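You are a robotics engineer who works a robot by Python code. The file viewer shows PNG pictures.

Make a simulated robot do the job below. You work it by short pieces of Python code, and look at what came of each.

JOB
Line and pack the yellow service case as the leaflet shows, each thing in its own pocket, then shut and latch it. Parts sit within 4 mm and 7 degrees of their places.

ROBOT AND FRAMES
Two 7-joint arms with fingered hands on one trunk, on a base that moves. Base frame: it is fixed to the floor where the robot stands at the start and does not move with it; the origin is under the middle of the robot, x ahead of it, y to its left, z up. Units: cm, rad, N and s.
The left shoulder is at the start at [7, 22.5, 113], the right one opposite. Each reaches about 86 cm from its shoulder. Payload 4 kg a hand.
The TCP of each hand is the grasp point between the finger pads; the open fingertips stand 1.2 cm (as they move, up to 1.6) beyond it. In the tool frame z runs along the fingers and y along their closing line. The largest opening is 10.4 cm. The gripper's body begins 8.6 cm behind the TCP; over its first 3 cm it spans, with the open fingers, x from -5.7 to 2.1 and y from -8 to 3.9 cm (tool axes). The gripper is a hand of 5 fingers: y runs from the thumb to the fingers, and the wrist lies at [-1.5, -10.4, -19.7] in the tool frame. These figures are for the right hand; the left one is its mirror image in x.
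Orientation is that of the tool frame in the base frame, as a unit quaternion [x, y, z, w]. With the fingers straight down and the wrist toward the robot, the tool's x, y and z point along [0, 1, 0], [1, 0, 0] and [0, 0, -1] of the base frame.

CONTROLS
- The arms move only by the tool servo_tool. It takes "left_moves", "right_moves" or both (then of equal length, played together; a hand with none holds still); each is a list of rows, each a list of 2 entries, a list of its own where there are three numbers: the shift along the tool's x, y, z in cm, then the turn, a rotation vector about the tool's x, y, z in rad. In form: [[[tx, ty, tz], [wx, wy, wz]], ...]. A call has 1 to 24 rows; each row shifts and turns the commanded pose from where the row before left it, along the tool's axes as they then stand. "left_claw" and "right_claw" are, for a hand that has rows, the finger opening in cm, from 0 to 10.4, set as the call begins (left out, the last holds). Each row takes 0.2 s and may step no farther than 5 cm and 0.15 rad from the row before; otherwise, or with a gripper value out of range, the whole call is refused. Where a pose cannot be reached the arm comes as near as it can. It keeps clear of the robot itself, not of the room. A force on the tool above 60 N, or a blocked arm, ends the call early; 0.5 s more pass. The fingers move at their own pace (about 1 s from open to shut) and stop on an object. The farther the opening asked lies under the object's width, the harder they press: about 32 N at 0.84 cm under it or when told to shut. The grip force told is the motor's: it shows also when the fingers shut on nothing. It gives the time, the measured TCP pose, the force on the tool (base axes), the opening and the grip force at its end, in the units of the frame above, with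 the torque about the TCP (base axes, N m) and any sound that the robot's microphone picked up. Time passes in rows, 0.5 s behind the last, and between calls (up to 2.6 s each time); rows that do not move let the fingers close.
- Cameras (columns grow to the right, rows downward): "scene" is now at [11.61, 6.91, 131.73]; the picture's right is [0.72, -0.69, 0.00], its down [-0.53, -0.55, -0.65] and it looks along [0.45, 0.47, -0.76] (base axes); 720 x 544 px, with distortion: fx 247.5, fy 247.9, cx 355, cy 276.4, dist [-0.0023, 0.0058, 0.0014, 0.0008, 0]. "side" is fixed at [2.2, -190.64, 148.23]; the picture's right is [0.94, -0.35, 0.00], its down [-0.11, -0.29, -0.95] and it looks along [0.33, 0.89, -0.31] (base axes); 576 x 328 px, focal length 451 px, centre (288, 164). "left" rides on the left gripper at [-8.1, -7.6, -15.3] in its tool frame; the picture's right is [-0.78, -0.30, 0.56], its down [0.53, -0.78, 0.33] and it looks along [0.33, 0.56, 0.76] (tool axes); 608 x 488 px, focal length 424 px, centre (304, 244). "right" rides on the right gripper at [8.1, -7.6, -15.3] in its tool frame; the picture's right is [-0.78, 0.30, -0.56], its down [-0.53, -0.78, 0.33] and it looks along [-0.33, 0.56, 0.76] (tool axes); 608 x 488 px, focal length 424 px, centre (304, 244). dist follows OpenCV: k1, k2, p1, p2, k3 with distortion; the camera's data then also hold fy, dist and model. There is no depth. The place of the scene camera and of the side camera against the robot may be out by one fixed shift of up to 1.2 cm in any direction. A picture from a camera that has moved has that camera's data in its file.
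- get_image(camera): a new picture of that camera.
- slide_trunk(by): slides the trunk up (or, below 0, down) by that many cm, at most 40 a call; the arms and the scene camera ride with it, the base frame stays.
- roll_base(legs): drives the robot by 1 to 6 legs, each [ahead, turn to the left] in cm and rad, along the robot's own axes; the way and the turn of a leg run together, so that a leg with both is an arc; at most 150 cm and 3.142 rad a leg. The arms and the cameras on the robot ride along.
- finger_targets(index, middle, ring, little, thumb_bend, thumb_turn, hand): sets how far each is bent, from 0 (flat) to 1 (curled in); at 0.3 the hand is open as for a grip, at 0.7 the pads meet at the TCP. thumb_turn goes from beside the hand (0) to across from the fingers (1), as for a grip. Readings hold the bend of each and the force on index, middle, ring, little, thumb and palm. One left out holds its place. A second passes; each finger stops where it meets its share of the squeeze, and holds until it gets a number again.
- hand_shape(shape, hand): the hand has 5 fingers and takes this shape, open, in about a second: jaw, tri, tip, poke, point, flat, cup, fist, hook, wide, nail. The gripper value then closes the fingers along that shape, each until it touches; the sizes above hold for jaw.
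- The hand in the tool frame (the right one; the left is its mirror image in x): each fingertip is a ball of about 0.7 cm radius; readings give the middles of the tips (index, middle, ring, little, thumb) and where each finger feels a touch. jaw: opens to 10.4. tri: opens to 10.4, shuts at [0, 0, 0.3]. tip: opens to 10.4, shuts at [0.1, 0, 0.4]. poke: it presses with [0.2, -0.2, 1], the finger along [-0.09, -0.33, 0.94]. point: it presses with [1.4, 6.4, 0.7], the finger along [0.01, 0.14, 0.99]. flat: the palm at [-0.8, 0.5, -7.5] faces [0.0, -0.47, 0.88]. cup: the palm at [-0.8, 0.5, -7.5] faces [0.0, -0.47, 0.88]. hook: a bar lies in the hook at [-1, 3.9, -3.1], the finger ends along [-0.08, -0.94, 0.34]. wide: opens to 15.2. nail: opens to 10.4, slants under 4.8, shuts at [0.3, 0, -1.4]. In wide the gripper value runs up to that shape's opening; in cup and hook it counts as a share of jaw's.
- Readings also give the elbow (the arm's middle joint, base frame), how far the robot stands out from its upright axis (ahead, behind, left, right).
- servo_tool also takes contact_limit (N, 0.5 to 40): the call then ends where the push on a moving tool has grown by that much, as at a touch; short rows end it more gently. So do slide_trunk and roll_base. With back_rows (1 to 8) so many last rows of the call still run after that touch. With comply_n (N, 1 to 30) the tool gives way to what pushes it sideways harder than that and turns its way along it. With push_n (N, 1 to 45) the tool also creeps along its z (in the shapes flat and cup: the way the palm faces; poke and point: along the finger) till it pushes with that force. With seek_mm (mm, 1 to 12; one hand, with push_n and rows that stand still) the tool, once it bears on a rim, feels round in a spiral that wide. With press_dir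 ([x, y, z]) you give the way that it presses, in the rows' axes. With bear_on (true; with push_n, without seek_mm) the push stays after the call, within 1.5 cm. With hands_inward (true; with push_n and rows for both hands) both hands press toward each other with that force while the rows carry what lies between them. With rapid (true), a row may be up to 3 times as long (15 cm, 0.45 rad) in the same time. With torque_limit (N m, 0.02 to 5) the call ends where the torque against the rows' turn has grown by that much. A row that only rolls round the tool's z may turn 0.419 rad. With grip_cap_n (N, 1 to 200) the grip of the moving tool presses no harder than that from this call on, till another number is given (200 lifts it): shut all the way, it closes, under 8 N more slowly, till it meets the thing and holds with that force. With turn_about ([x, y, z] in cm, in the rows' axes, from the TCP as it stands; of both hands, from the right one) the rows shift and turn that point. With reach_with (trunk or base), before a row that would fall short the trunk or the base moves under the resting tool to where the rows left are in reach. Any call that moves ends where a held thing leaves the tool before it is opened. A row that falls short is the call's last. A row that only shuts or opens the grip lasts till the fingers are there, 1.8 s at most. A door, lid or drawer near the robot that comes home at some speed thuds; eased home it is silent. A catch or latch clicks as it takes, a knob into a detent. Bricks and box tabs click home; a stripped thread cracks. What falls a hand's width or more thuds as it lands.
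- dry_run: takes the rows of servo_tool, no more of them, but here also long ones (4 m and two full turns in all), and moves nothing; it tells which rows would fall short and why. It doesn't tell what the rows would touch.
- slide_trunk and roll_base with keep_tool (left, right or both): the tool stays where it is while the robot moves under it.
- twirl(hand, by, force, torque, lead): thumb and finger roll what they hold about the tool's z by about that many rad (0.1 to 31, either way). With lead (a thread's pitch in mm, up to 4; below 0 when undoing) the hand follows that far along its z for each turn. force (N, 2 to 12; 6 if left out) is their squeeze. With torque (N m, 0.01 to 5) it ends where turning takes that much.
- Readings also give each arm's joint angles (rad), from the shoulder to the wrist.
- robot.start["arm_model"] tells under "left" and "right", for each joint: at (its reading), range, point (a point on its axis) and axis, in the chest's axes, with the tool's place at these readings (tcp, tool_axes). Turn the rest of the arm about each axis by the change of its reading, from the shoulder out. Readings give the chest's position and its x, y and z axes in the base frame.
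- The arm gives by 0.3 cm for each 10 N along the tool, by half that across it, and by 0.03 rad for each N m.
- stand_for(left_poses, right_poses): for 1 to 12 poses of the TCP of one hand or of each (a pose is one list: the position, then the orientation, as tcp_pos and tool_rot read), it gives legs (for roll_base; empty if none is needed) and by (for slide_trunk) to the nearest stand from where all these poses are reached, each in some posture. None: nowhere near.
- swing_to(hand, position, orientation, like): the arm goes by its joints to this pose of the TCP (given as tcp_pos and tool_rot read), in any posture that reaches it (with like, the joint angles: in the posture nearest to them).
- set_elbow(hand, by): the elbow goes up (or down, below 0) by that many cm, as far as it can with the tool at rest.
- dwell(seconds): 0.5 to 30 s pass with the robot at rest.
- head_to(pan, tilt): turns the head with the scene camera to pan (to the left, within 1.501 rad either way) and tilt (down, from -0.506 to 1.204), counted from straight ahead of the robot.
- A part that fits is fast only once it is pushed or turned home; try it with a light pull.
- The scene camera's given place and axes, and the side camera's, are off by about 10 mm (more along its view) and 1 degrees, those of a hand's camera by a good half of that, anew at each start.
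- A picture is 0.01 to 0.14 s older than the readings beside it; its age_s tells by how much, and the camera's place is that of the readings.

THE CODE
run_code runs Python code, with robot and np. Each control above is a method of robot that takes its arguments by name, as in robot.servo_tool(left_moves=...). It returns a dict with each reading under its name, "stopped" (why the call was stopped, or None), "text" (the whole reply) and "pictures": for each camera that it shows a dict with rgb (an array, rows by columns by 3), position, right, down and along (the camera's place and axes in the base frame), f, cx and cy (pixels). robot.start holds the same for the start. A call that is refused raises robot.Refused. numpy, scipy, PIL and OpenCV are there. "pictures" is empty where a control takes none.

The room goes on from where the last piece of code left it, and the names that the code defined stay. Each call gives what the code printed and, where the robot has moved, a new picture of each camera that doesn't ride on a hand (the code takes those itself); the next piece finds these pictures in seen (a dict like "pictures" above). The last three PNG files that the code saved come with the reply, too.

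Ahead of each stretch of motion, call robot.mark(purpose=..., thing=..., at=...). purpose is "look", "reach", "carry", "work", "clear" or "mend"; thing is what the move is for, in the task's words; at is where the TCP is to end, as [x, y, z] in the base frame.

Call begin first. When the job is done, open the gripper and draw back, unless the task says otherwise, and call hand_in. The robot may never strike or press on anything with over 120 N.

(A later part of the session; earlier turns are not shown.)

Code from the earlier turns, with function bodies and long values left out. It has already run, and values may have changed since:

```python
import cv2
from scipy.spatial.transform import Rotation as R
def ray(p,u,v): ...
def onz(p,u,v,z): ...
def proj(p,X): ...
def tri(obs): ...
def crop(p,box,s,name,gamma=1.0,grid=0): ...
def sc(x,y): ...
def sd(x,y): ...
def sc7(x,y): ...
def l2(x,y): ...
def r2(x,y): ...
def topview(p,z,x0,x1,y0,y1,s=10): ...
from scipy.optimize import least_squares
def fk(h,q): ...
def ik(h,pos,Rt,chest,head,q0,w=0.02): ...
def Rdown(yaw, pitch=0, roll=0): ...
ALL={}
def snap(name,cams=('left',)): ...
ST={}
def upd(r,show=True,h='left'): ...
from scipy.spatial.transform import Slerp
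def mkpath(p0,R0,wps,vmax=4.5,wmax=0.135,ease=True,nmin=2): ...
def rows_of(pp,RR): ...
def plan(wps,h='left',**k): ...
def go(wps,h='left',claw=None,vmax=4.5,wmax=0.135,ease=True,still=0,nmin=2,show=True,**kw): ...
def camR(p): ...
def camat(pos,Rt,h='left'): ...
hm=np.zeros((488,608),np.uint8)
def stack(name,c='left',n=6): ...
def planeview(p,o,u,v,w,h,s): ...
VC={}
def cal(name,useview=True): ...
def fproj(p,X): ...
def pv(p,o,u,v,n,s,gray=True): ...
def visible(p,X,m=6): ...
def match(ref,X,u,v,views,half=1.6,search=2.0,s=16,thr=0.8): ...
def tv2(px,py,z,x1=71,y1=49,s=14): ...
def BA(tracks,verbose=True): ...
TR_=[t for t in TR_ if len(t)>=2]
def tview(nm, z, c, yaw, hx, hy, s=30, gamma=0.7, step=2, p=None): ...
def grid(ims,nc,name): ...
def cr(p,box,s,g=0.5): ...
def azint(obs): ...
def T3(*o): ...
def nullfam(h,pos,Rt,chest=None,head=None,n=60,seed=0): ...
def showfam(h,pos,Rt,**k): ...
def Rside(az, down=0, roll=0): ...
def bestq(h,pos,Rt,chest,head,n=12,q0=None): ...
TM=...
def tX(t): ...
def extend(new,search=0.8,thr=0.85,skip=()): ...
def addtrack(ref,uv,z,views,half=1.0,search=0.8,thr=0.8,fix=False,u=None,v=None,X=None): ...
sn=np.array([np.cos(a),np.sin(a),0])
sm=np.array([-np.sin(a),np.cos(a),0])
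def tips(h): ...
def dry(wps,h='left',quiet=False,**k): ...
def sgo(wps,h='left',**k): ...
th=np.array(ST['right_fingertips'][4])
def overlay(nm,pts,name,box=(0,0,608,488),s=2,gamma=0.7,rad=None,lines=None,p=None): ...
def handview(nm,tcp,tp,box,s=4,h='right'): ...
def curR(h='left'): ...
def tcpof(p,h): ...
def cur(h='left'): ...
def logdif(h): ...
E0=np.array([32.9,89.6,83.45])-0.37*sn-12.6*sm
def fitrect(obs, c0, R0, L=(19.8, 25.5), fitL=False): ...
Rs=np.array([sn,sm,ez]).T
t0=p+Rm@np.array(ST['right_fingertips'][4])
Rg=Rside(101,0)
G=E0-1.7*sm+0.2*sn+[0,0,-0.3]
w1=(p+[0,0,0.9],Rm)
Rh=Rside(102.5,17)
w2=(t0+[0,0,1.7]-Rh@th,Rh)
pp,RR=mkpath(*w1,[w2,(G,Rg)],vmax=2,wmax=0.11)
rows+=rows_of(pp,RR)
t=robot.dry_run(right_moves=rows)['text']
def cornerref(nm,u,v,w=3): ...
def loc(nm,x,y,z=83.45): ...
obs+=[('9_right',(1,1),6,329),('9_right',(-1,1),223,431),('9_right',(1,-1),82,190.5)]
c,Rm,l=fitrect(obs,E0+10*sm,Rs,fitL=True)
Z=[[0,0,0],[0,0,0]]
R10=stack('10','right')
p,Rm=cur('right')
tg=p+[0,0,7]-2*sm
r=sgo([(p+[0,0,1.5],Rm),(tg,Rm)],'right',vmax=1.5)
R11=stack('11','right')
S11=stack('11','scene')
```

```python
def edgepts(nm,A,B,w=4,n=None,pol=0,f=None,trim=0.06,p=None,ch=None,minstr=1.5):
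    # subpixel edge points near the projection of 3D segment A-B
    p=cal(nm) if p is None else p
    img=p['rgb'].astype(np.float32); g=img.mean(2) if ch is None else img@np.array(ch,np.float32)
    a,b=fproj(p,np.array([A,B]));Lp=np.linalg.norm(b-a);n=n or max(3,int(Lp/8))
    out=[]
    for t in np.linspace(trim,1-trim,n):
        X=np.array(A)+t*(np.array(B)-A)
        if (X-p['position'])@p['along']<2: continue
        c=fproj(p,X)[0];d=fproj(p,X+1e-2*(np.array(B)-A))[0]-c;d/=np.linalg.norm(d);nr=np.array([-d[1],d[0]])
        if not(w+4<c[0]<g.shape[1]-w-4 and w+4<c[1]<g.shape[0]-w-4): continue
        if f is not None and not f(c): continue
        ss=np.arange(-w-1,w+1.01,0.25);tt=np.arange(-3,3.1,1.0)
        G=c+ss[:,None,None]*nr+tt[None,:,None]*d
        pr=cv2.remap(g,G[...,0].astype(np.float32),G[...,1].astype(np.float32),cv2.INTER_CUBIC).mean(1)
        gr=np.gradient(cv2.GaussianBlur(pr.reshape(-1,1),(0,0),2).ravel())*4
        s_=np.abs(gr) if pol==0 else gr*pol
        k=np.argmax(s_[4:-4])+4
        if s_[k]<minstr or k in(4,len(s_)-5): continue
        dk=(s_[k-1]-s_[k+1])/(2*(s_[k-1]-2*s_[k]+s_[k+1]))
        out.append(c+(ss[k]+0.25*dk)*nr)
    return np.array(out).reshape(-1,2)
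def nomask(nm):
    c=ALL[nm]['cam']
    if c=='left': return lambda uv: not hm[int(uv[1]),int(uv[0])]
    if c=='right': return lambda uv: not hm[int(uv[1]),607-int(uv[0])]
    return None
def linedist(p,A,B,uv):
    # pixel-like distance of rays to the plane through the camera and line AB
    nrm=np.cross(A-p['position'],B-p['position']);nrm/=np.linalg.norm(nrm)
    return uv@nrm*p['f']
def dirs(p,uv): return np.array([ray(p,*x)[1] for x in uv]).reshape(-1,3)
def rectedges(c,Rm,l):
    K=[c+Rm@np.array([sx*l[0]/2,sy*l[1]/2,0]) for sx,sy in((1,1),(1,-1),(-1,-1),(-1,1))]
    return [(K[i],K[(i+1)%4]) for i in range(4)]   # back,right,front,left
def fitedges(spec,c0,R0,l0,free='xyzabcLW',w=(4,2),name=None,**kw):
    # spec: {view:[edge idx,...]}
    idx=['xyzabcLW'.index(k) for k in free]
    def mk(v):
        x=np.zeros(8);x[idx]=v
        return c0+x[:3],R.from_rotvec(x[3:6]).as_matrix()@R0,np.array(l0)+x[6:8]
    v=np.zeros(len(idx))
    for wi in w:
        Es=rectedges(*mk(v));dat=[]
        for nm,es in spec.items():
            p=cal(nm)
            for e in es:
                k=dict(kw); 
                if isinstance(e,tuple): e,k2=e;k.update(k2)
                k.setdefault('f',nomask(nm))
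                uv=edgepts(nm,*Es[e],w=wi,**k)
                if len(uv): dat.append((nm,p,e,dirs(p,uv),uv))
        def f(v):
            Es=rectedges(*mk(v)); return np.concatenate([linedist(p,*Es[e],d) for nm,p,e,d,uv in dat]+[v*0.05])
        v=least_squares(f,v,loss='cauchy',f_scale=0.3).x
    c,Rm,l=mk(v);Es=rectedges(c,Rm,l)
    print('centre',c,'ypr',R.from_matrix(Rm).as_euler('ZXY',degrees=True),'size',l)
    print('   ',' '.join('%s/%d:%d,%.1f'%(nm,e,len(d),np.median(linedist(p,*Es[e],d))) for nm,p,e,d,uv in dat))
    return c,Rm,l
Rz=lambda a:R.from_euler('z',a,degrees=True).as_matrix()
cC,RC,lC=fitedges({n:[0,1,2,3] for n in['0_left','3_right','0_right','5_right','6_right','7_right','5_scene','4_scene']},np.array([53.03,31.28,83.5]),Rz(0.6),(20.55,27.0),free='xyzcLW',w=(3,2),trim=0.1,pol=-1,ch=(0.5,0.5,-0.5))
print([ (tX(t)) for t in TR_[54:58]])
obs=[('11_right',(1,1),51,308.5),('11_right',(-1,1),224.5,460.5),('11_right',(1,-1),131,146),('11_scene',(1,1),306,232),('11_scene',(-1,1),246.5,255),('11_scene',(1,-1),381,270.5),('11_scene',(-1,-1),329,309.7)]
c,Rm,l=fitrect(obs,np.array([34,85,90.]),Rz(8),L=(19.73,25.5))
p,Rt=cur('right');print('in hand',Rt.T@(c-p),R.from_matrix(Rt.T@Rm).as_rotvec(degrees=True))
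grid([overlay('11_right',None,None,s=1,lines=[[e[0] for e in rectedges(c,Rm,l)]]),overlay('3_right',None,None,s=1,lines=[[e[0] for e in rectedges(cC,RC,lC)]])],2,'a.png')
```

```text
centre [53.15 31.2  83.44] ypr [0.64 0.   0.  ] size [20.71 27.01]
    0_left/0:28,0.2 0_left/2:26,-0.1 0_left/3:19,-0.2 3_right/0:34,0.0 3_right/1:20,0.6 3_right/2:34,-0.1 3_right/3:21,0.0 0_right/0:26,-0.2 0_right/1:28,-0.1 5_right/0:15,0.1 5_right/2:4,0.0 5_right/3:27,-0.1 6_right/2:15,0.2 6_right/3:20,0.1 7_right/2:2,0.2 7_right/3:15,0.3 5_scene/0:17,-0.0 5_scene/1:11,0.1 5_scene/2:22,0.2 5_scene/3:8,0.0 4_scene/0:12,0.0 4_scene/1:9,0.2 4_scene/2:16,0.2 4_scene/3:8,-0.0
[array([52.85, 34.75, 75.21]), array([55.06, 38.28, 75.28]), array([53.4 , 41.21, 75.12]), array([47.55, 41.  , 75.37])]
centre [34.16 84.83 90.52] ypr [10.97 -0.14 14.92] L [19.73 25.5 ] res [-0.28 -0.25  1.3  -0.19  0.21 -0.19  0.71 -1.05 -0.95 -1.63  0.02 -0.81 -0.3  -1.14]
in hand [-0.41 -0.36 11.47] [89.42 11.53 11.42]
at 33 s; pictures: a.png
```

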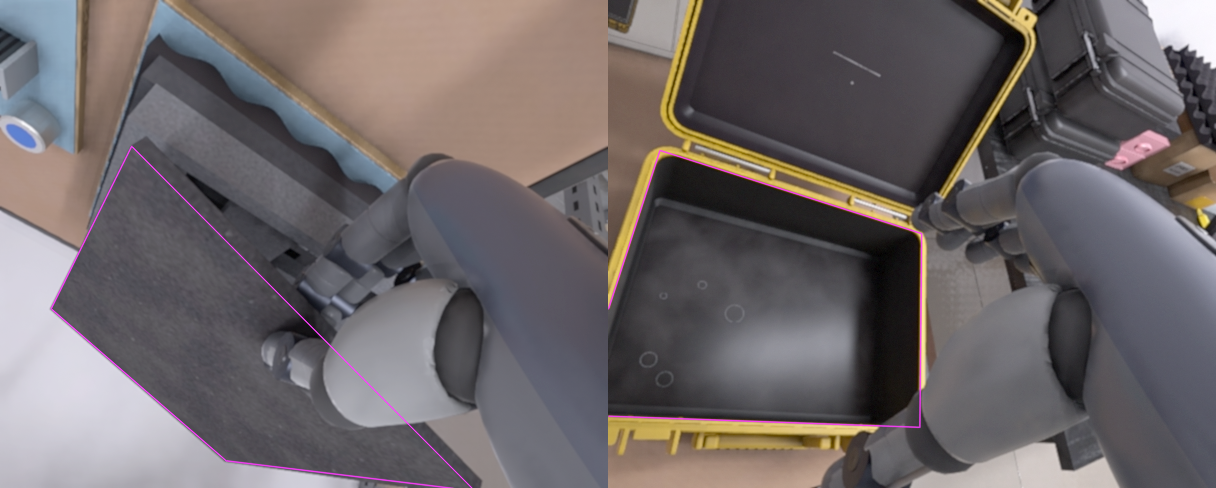

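```python
c,Rm,l=fitrect(obs[:3]+[('11_right',(-1,-1),*fproj(cal('11_right'),c+Rm@np.array([-9.865,-12.75,0]))[0])],c,Rm,L=(19.73,25.5))
p,Rt=cur('right');H=(Rt.T@(c-p),Rt.T@Rm)
ZF=75.4
def padpose(fy,fz,th,dx=0,dyaw=0,t=0.65,Ly=25.5):
    Rp=RC@Rz(dyaw)@R.from_euler('x',-th,degrees=True).as_matrix()
    foot=np.array([cC[0],cC[1],0])+RC@np.array([dx,fy,fz])
    return foot-Rp@np.array([0,Ly/2,-t]),Rp
def tcp_for(c,Rp,H): Rt=Rp@H[1].T; return c-Rt@H[0],Rt
hov=tcp_for(*padpose(11.3,84.5,16),H);fin=tcp_for(*padpose(12.55,ZF,30),H)
print(hov[0],fin[0])
for pt in [(0.6,4.3,-3.5),(-2.7,4.3,-3.8),(-4.5,4.0,-4.5),(-5,3.9,-8.6),(-5,3,-11.6)]: print(RC.T@(fin[0]+fin[1]@np.array(pt)-cC))
mid=(np.array([46.5,48,95.]),Slerp([0,1],R.from_matrix([Rt,hov[1]]))(0.5).as_matrix())
print(dry([mid,hov,fin],'right'))
robot.mark(purpose="carry",thing="base foam pad",at=hov[0].tolist())
r=sgo([mid,hov],'right',vmax=3.8)
print(r['right_finger forces'])
R12=stack('12','right');S12=stack('12','scene');crop(R12,(0,0,608,488),2,'a.png',0.7)
crop(S12,(440,260,720,544),4,'b.png',0.6)
```

```text
centre [34.17 84.84 90.53] ypr [10.94 -0.09 14.96] L [19.73 25.5 ] res [-0.57 -0.1   0.95  0.11  0.17 -0.12 -0.37  0.15]
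[53.79 19.32 91.56] [53.74 22.97 87.86]
[  2.18 -13.27   2.7 ]
[ -1.02 -13.96   2.13]
[ -2.83 -14.65   2.34]
[ -3.33 -18.21   4.36]
[ -3.56 -20.38   6.62]
20 rows: every row is in reach
True
t 36.3 stop None | pos [53.77, 19.41, 91.63] F [0.4, 0.4, 0.1] w 0.02 g 20.2
   err [-0.   -0.03  0.12] [0.   0.03 0.34] q [ 1.08  1.58 -1.31  1.92 -1.07  0.91 -1.41] elb [23.66, -12.15, 113.33] chest z 113.37
[14.2, 3.5, 2.1, 0.3, 20.0, 0.1]
at 36 s; pictures: scene, side, a.png, b.png
```

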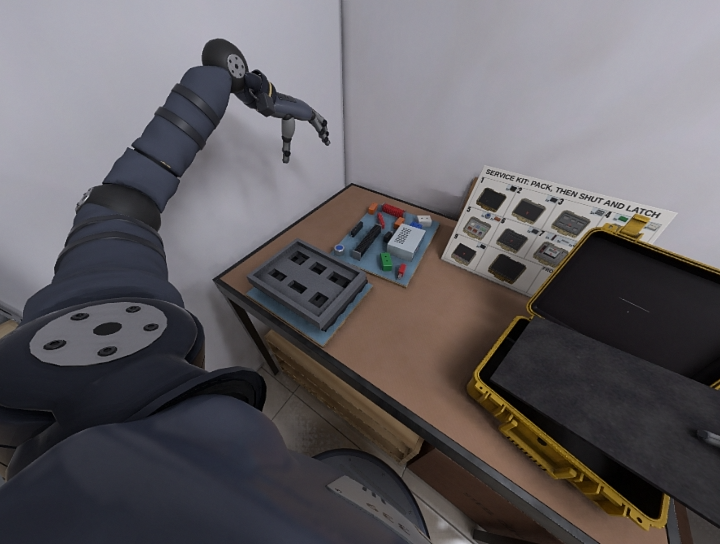

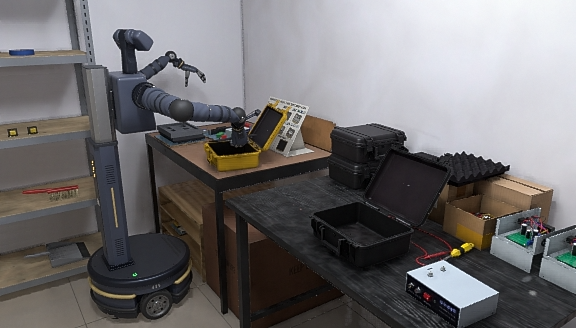

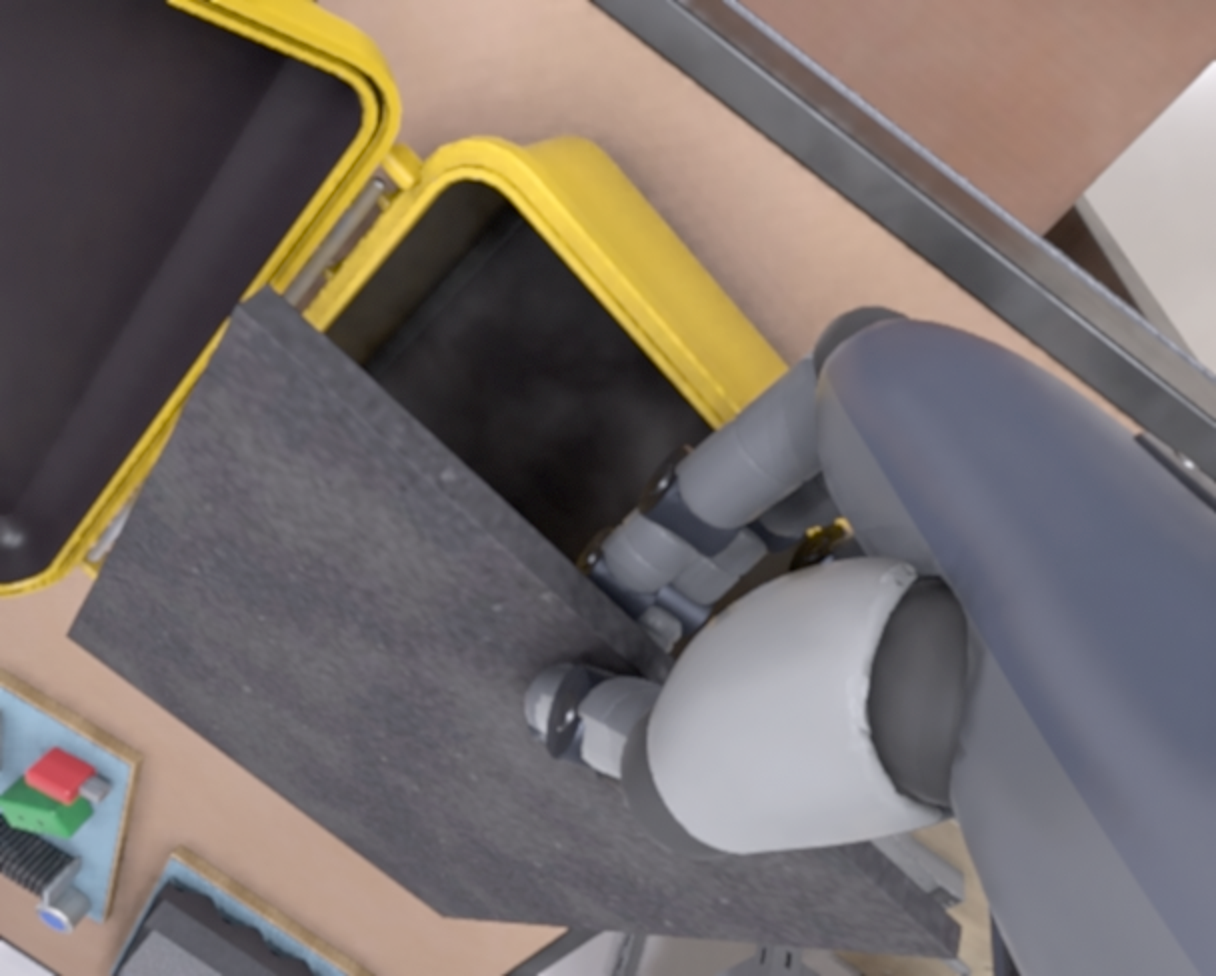

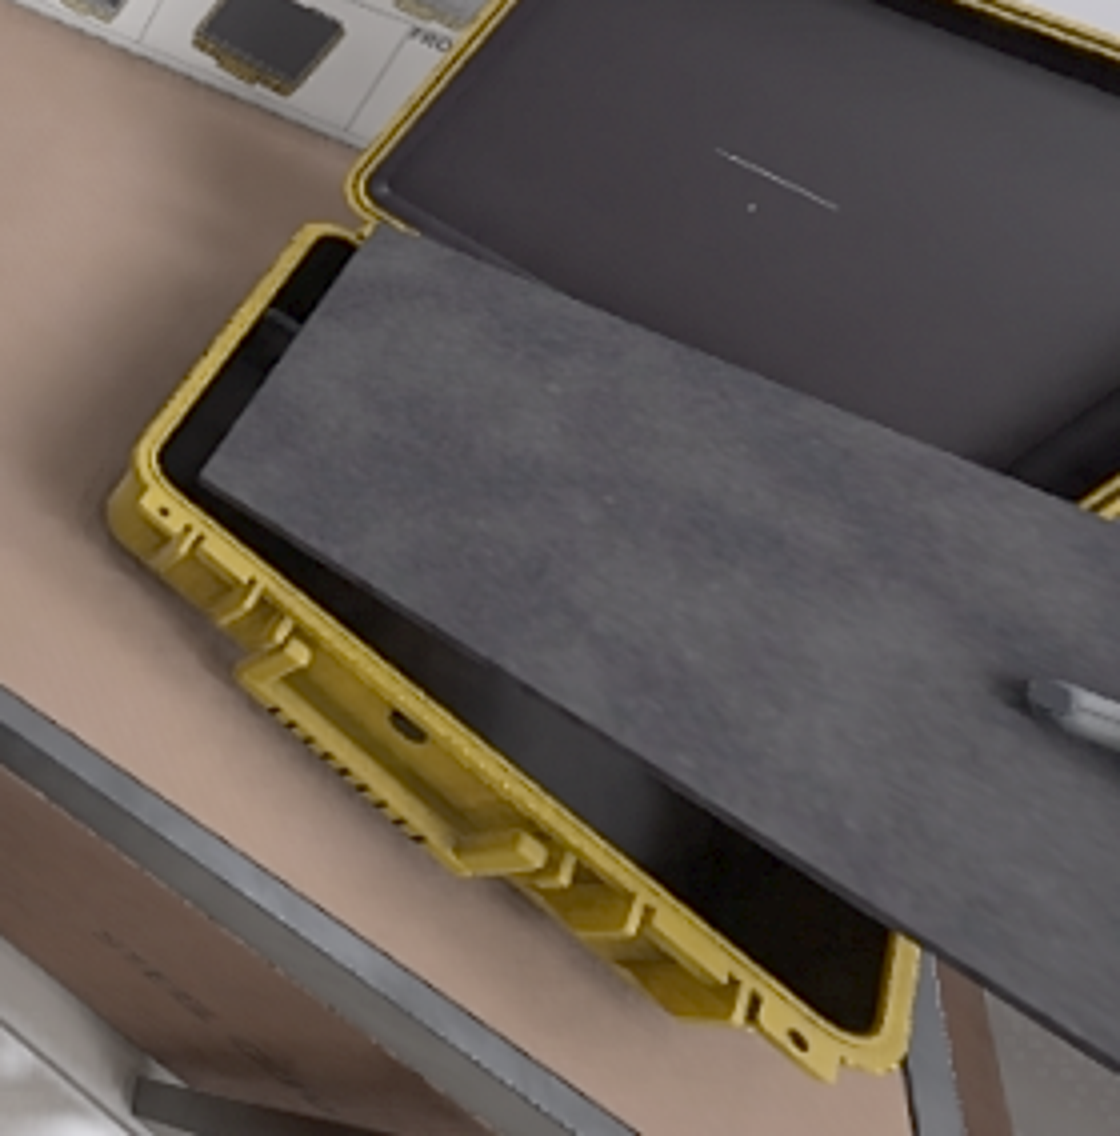

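```python
def viewfix(nm,thr=0.85,search=0.8):
    # adjust one view against the fixed tracks
    VC[nm]=np.zeros(6);Xs=[];uv=[]
    for t,m in zip(TR_,TM):
        if not m['fix']: continue
        if 'X' not in m:
            X=tX(t); o_,d_=ray(cal(m['ref']),*t[m['ref']]); m['X']=o_+d_*((X-o_)@d_)
        r=match(m['ref'],m['X'],m['u'],m['v'],[nm],half=m['half'],search=search,thr=thr)
        if nm in r: Xs.append(m['X']);uv.append(r[nm])
    if len(Xs)<3: print(nm,'few',len(Xs));return
    Xs=np.array(Xs);uv=np.array(uv);e0=np.median(fproj(cal(nm),Xs)-uv,0)
    sv=np.array([.06]*3+[.0015]*3) if ALL[nm]['cam'] in('left','right') else np.array([.15]*3+[.004]*3)
    def f(x):
        VC[nm]=x;e=(fproj(cal(nm),Xs)-uv)/0.4;n_=np.linalg.norm(e,axis=1,keepdims=True)+1e-9
        return np.r_[(e*np.sqrt(2*np.log1p(n_**2/2))/n_).ravel(),x/sv]
    x=least_squares(f,np.zeros(6)).x;VC[nm]=x
    print(nm,len(Xs),'before',e0,'fix',x[:3],np.degrees(x[3:]),'med',np.median(np.linalg.norm(fproj(cal(nm),Xs)-uv,axis=1)).round(2))
viewfix('12_scene')
obs=[('12_right',(1,1),33.5,317),('12_right',(-1,1),221,457),('12_right',(1,-1),118.5,152),('12_scene',(-1,1),440+201/4-.4,260+472/4-.4),('12_scene',(1,1),440+375/4-.4,260+221/4-.4)]
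p,Rt=cur('right')
c,Rm,l=fitrect(obs,p+Rt@H[0],Rt@H[1],L=(19.73,25.5))
c,Rm,l=fitedges({'12_right':[0,1,2,3],'12_scene':[0,2,3]},c,Rm,(19.73,25.5),free='xyzabc',w=(2,1.5),minstr=1.0,f=None)
print('in case frame',RC.T@(c-cC),R.from_matrix(RC.T@Rm).as_euler('ZXY',degrees=True))
for e in rectedges(c,Rm,l): print(RC.T@(e[0]-cC))
Ls=[[e[0] for e in rectedges(c,Rm,l)],[e[0] for e in rectedges(cC,RC,lC)]]
overlay('12_right',None,'a.png',s=2,lines=Ls);overlay('12_scene',None,'b.png',box=(440,260,720,544),s=4,lines=Ls);
```

```text
12_scene 52 before [ 0.15 -0.  ] fix [ 0.04 -0.06 -0.05] [-0.07 -0.   -0.02] med 0.11
centre [53.32 30.7  88.86] ypr [  0.46 -14.24  -3.83] L [19.73 25.5 ] res [ 0.25 -0.11  0.19  0.1  -0.01 -0.02 -0.3  -0.09  0.46 -1.06]
centre [53.32 30.64 88.97] ypr [  0.4  -14.14  -3.84] size [19.73 25.5 ]
    12_right/0:21,-0.1 12_right/1:38,0.0 12_right/2:14,-0.3 12_right/3:29,0.0 12_scene/0:26,0.4 12_scene/2:20,-1.0 12_scene/3:9,0.1
in case frame [ 0.16 -0.57  5.53] [ -0.25 -14.14  -3.84]
[10.06 11.91  3.05]
[  9.95 -12.81   9.28]
[ -9.74 -13.05   8.  ]
[-9.63 11.68  1.77]
at 36 s; pictures: a.png, b.png
```

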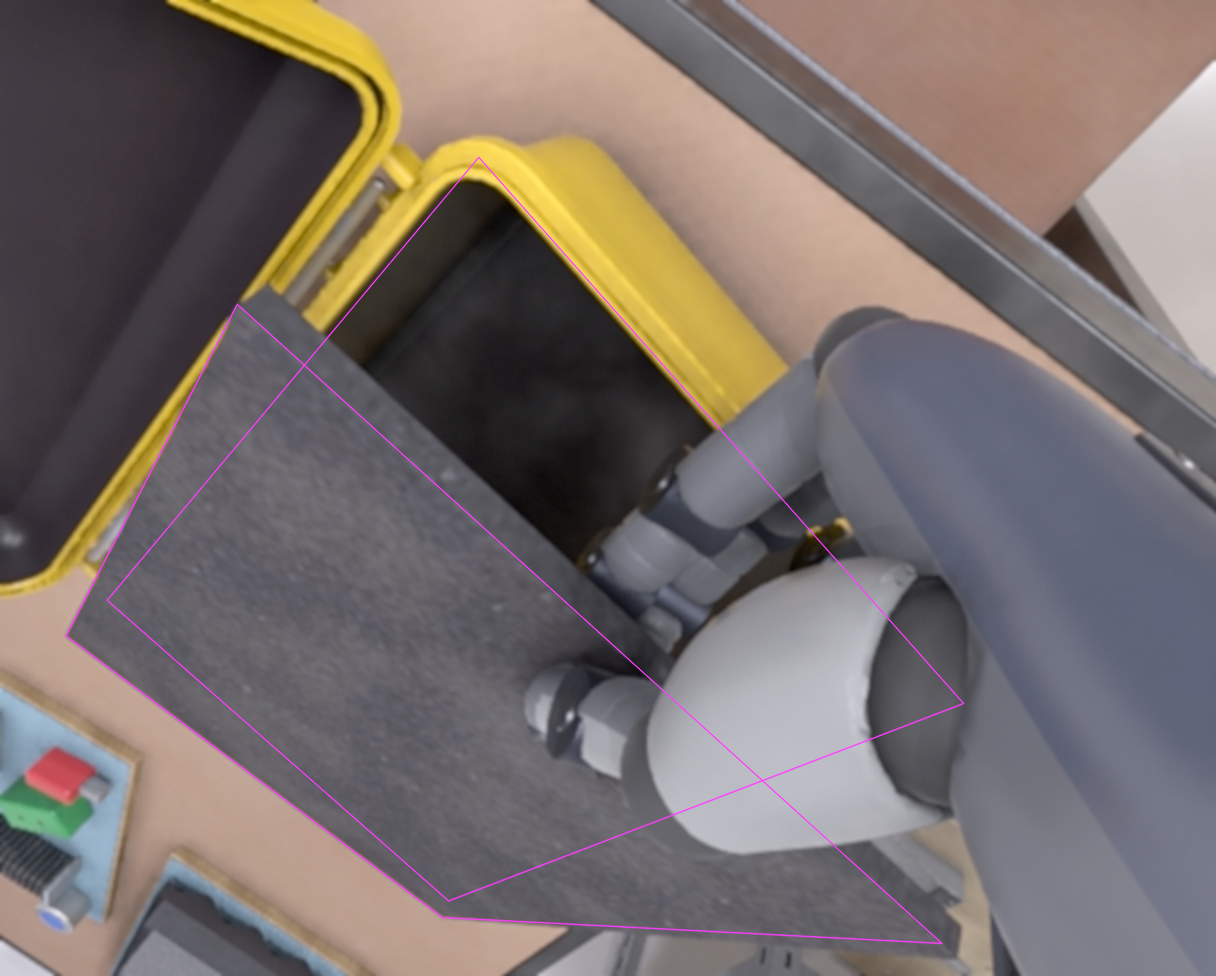

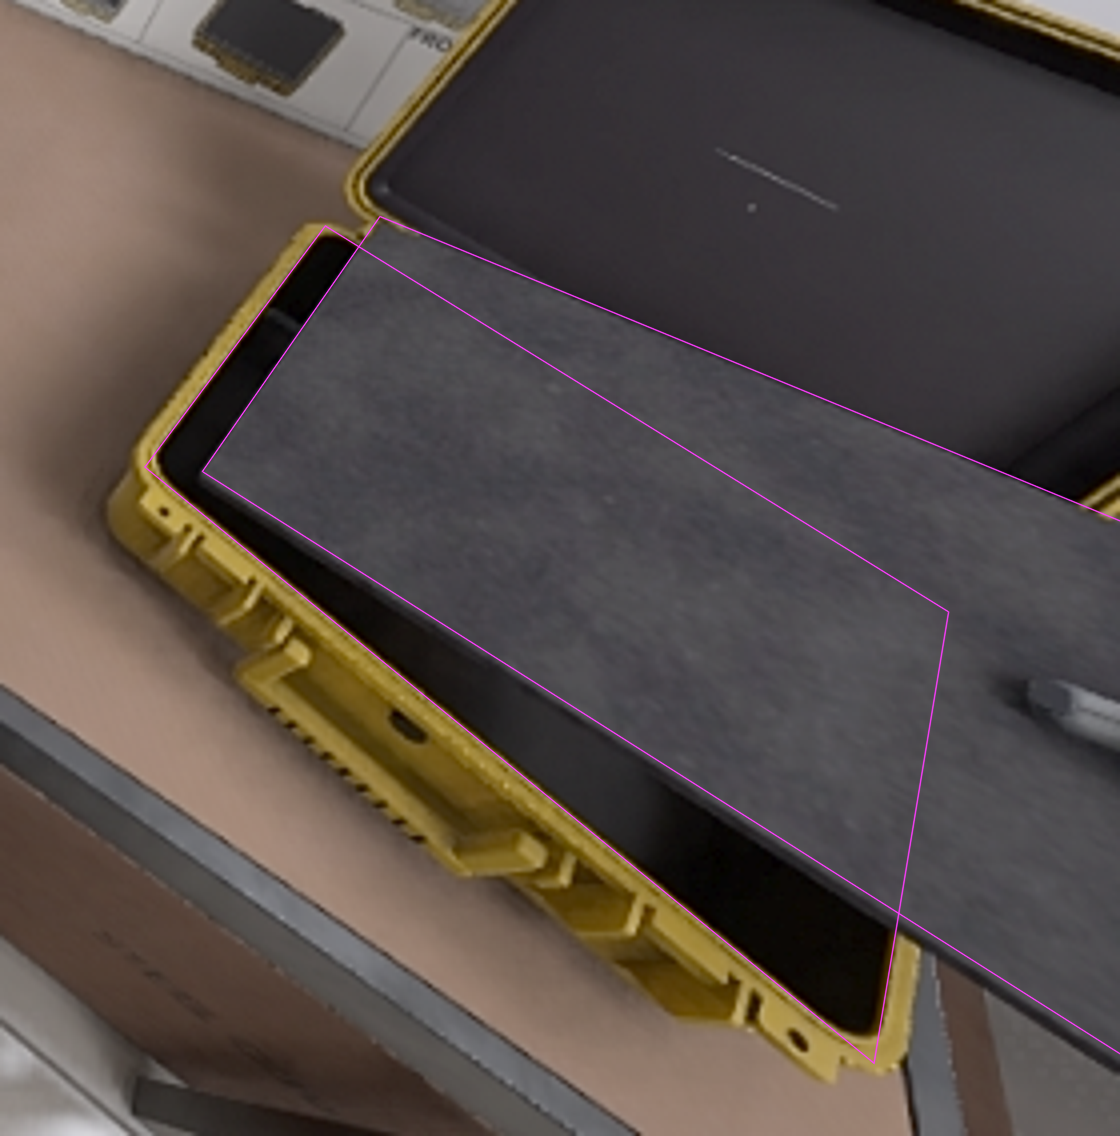

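```python
p,Rt=cur('right');H=(Rt.T@(c-p),Rt.T@Rm)
w1=tcp_for(*padpose(11.6,83.6,18),H);w2=tcp_for(*padpose(11.9,78.5,26),H);fin=tcp_for(*padpose(12.5,ZF+0.15,29),H)
for pt in [(0.6,4.3,-3.5),(-2.7,4.3,-3.8),(-4.5,4.0,-4.5)]: print(RC.T@(fin[0]+fin[1]@np.array(pt)-cC))
robot.mark(purpose="carry",thing="base foam pad",at=fin[0].tolist())
r=sgo([w1,w2,fin],'right',vmax=0.7,wmax=0.03,contact_limit=3)
print(r['right_finger forces'],r['right_ft_torque'])
R13=stack('13','right');S13=stack('13','scene')
p,Rt=cur('right');c,Rm=p+Rt@H[0],Rt@H[1]
Ls=[[e[0] for e in rectedges(c,Rm,l)],[e[0] for e in rectedges(cC,RC,lC)]]
overlay('13_right',None,'a.png',s=2,lines=Ls);overlay('13_scene',None,'b.png',box=(440,260,720,544),s=4,lines=Ls);
```

```text
[  1.83 -13.72   2.62]
[ -1.41 -14.33   2.26]
[ -3.22 -14.98   2.59]
t 39.4 stop None | pos [53.65, 22.71, 87.69] F [0.1, -0.1, 0.9] w 0.02 g 20.5
   err [ 0.06  0.07 -0.1 ] [ 0.1  -0.07 -0.19] q [ 1.11  1.42 -1.29  2.   -1.49  1.08 -0.97] elb [27.81, -10.21, 110.8] chest z 113.37
[14.3, 2.3, 2.6, 0.8, 20.1, 0.1] [0.06, 0.0, 0.0]
at 39 s; pictures: scene, side, a.png, b.png
```

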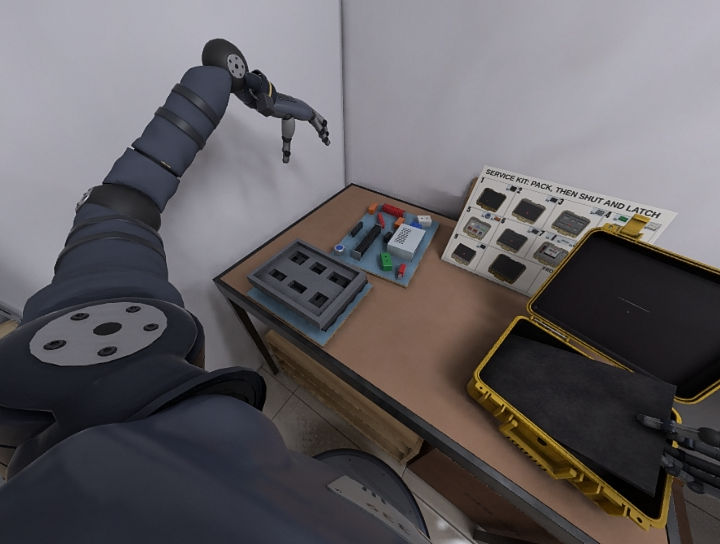

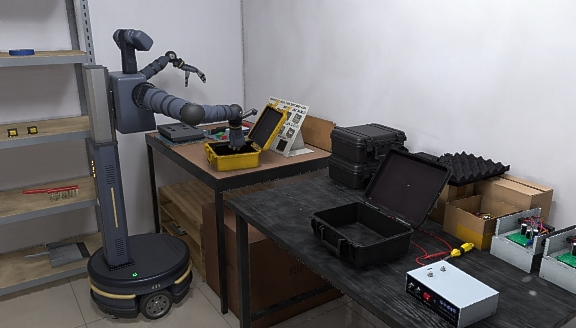

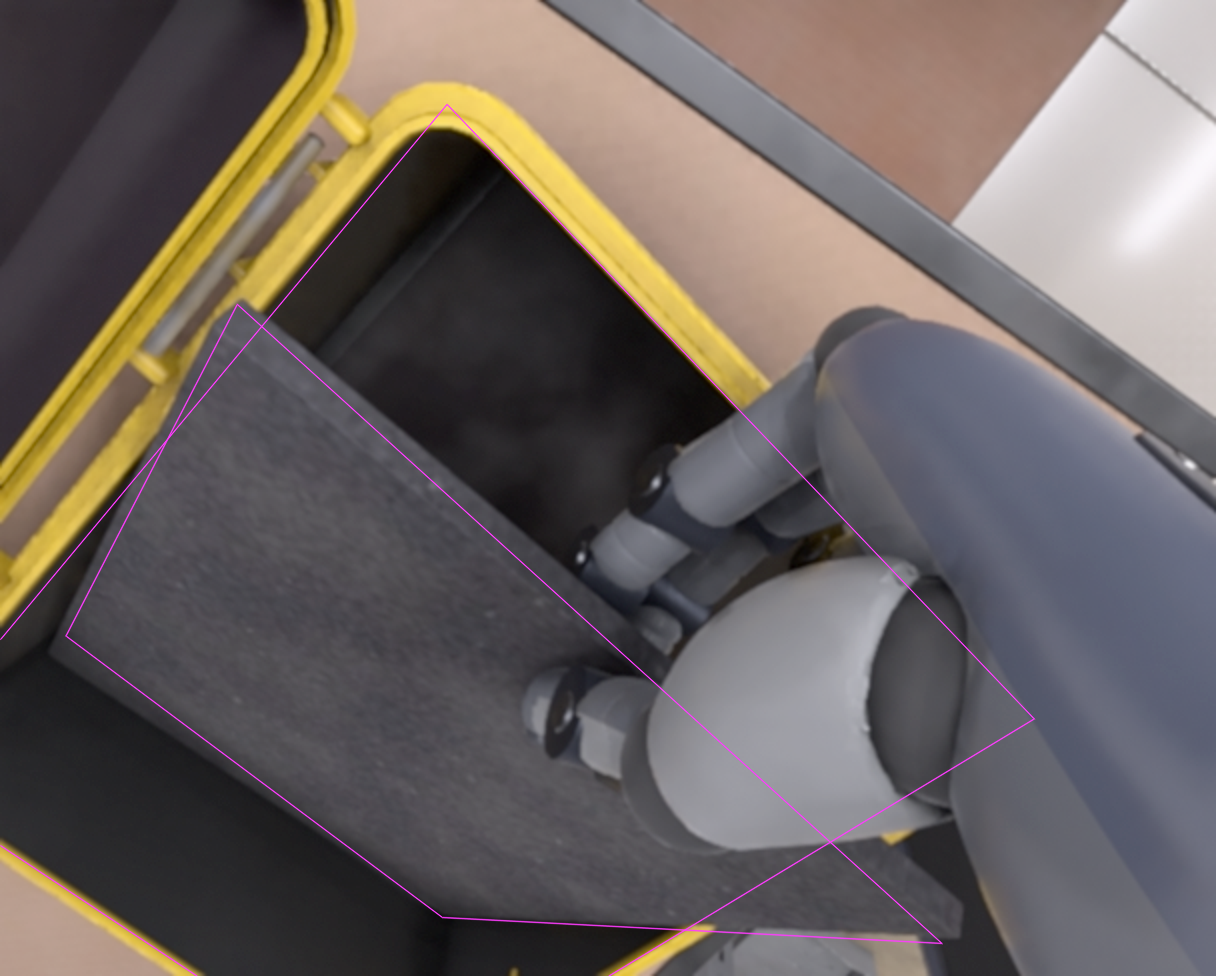

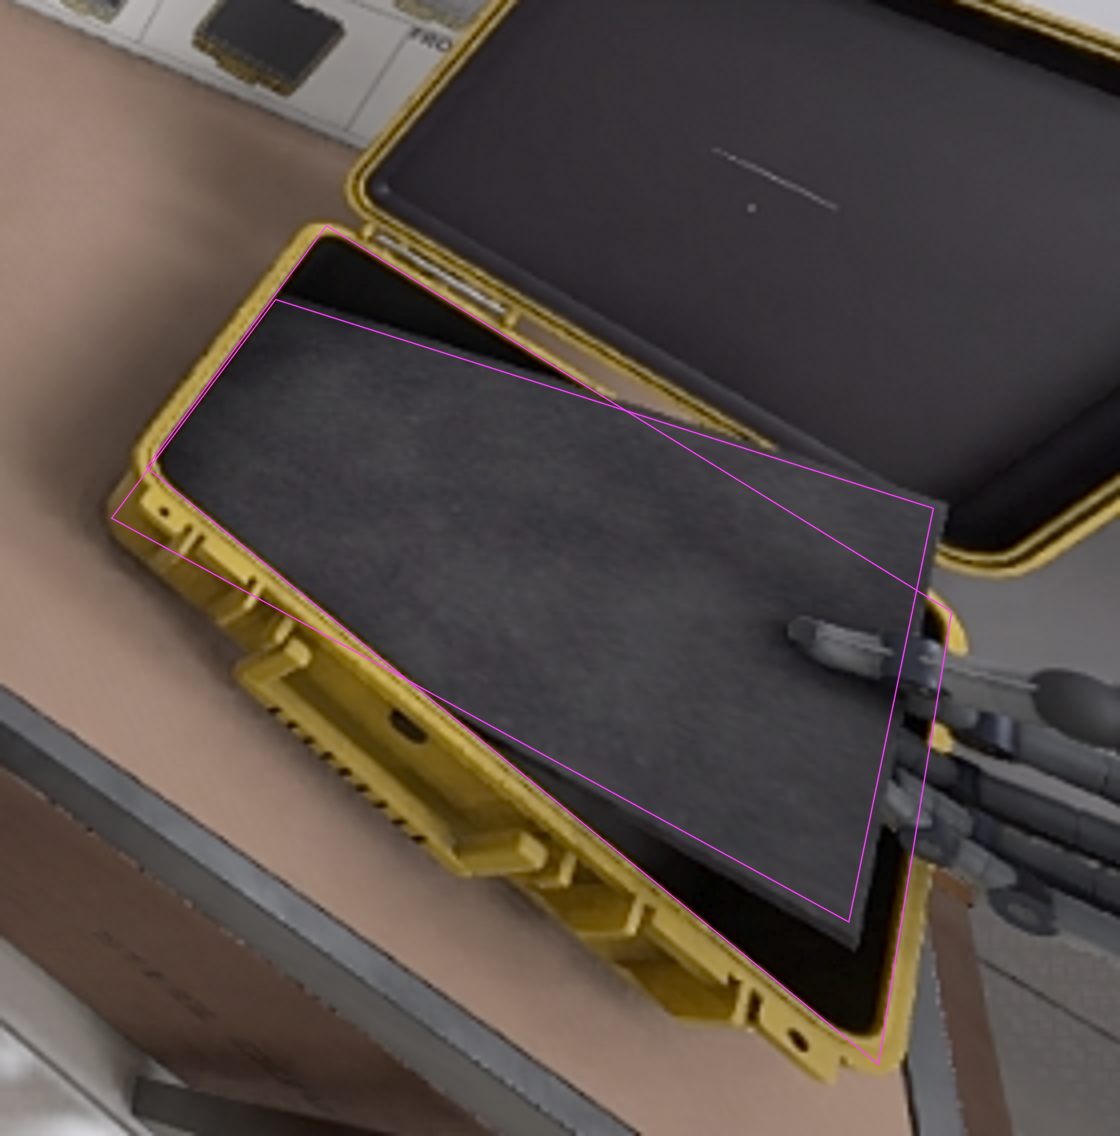

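```python
viewfix('13_scene')
obs=[('13_right',(1,1),24.5,325.5),('13_right',(1,-1),107.5,162),('13_scene',(1,-1),440+944/4-.4,260+503/4-.4),('13_scene',(-1,-1),440+855/4-.4,260+938/4-.4),('13_right',(-1,1),220,460)]
c,Rm,l=fitrect(obs,c,Rm,L=(19.73,25.5))
c,Rm,l=fitedges({'13_right':[0,1,2,3],'13_scene':[0,1]},c,Rm,(19.73,25.5),free='xyzabc',w=(2,1.5),minstr=0.7,f=None)
print('in case frame',RC.T@(c-cC),R.from_matrix(RC.T@Rm).as_euler('ZXY',degrees=True))
for e in rectedges(c,Rm,l): print(RC.T@(e[0]-0.65*Rm[:,2]-cC)+[0,0,cC[2]])
Ls=[[e[0] for e in rectedges(c,Rm,l)],[e[0] for e in rectedges(cC,RC,lC)]]
overlay('13_right',None,'a.png',s=2,lines=Ls,gamma=0.5);
```

```text
13_scene 53 before [ 0.11 -0.03] fix [ 0.02 -0.05 -0.01] [-0.04  0.01 -0.01] med 0.11
centre [53.16 32.95 82.72] ypr [  0.16 -28.63  -2.33] L [19.73 25.5 ] res [-0.51  0.15  0.39  0.    0.43 -0.18  0.16 -1.89  1.1  -0.06]
centre [53.2  32.89 82.71] ypr [  0.17 -28.67  -3.07] size [19.73 25.5 ]
    13_right/0:22,0.0 13_right/1:33,0.1 13_right/2:12,0.2 13_right/3:29,-0.0 13_scene/0:21,0.4 13_scene/1:12,-0.1
in case frame [ 0.07  1.68 -0.73] [ -0.48 -28.67  -3.07]
[10.05 12.73 76.48]
[ 9.86 -9.64 88.72]
[-9.84 -9.98 87.79]
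[-9.66 12.39 75.56]
at 39 s; pictures: a.png
```

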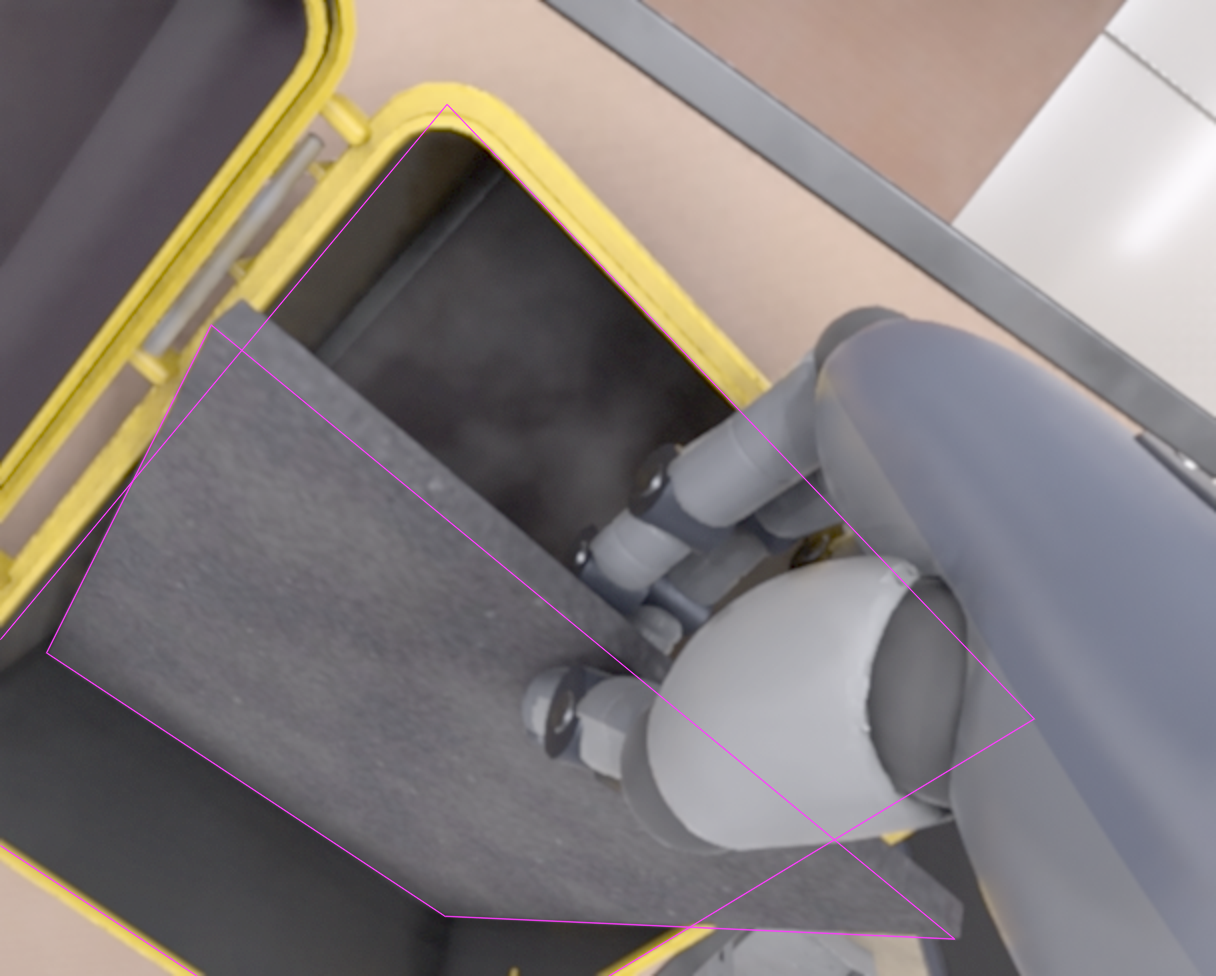

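```python
p,Rt=cur('right')
def CF(x,y,z): return np.array([cC[0],cC[1],0])+RC@np.array([x,y,z])
def inC(X): return (np.array(X)-[cC[0],cC[1],0])@RC
tipT=np.array([-0.27,2.98,0.36])
t0=inC(p+Rt@tipT);print('tip after opening',t0)
Rv=Rside(90.64,80);sl=Slerp([0,1],R.from_matrix([Rt,Rv]))
key=[(0.25,(-9.9,85.3)),(0.62,(-10.2,85.2)),(1.0,(-11.0,84.8))]
wps=[(CF(t0[0],*yz)-sl(s).as_matrix()@tipT,sl(s).as_matrix()) for s,yz in key]
wps+=[(CF(t0[0],-12.3,84.8)-Rv@tipT,Rv),(CF(t0[0],-13.5,87.5)-Rv@tipT,Rv)]
print([inC(w[0]) for w in wps])
robot.mark(purpose="clear",thing="base foam pad",at=wps[-1][0].tolist())
r=sgo(wps,'right',claw=4.5,vmax=0.8,wmax=0.1)
print(r['text'][-300:])
R14=stack('14','right');S14=stack('14','scene')
crop(R14,(0,0,608,488),2,'a.png',0.5);crop(S14,(440,260,720,544),4,'b.png',0.5)
```

```text
tip after opening [ 0.73 -9.76 84.97]
[array([ 0.57, -8.12, 87.73]), array([ 0.78, -7.75, 86.95]), array([ 1.01, -8.13, 85.67]), array([ 1.01, -9.43, 85.67]), array([  1.01, -10.63,  88.37])]
t 43.4 stop None | pos [54.25, 20.76, 88.49] F [0.8, 0.7, -0.3] w 4.39 g 0.1
   err [-0.02  0.13  0.03] [-0.1  -0.26  0.16] q [ 1.66  0.95 -1.8   1.95 -1.75  1.85 -0.36] elb [40.06, -0.59, 115.13] chest z 113.3
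ol's z of: [3.84, -2.269]
trunk travel left (down, up): [-62.8, 31.2]
robot x, y, heading: [2.46, 39.87, 0.24]
stands out: [66.5, 27.0, 61.0, 55.5]
chest position: [2.27, 39.95, 113.3]
chest axes: [[0.9725, 0.2328, -0.0004], [-0.2328, 0.9725, 0.0], [0.0004, 0.0001, 1.0]]
head pan, tilt: [0.6, 0.848]
at 43 s; pictures: scene, side, a.png, b.png
```

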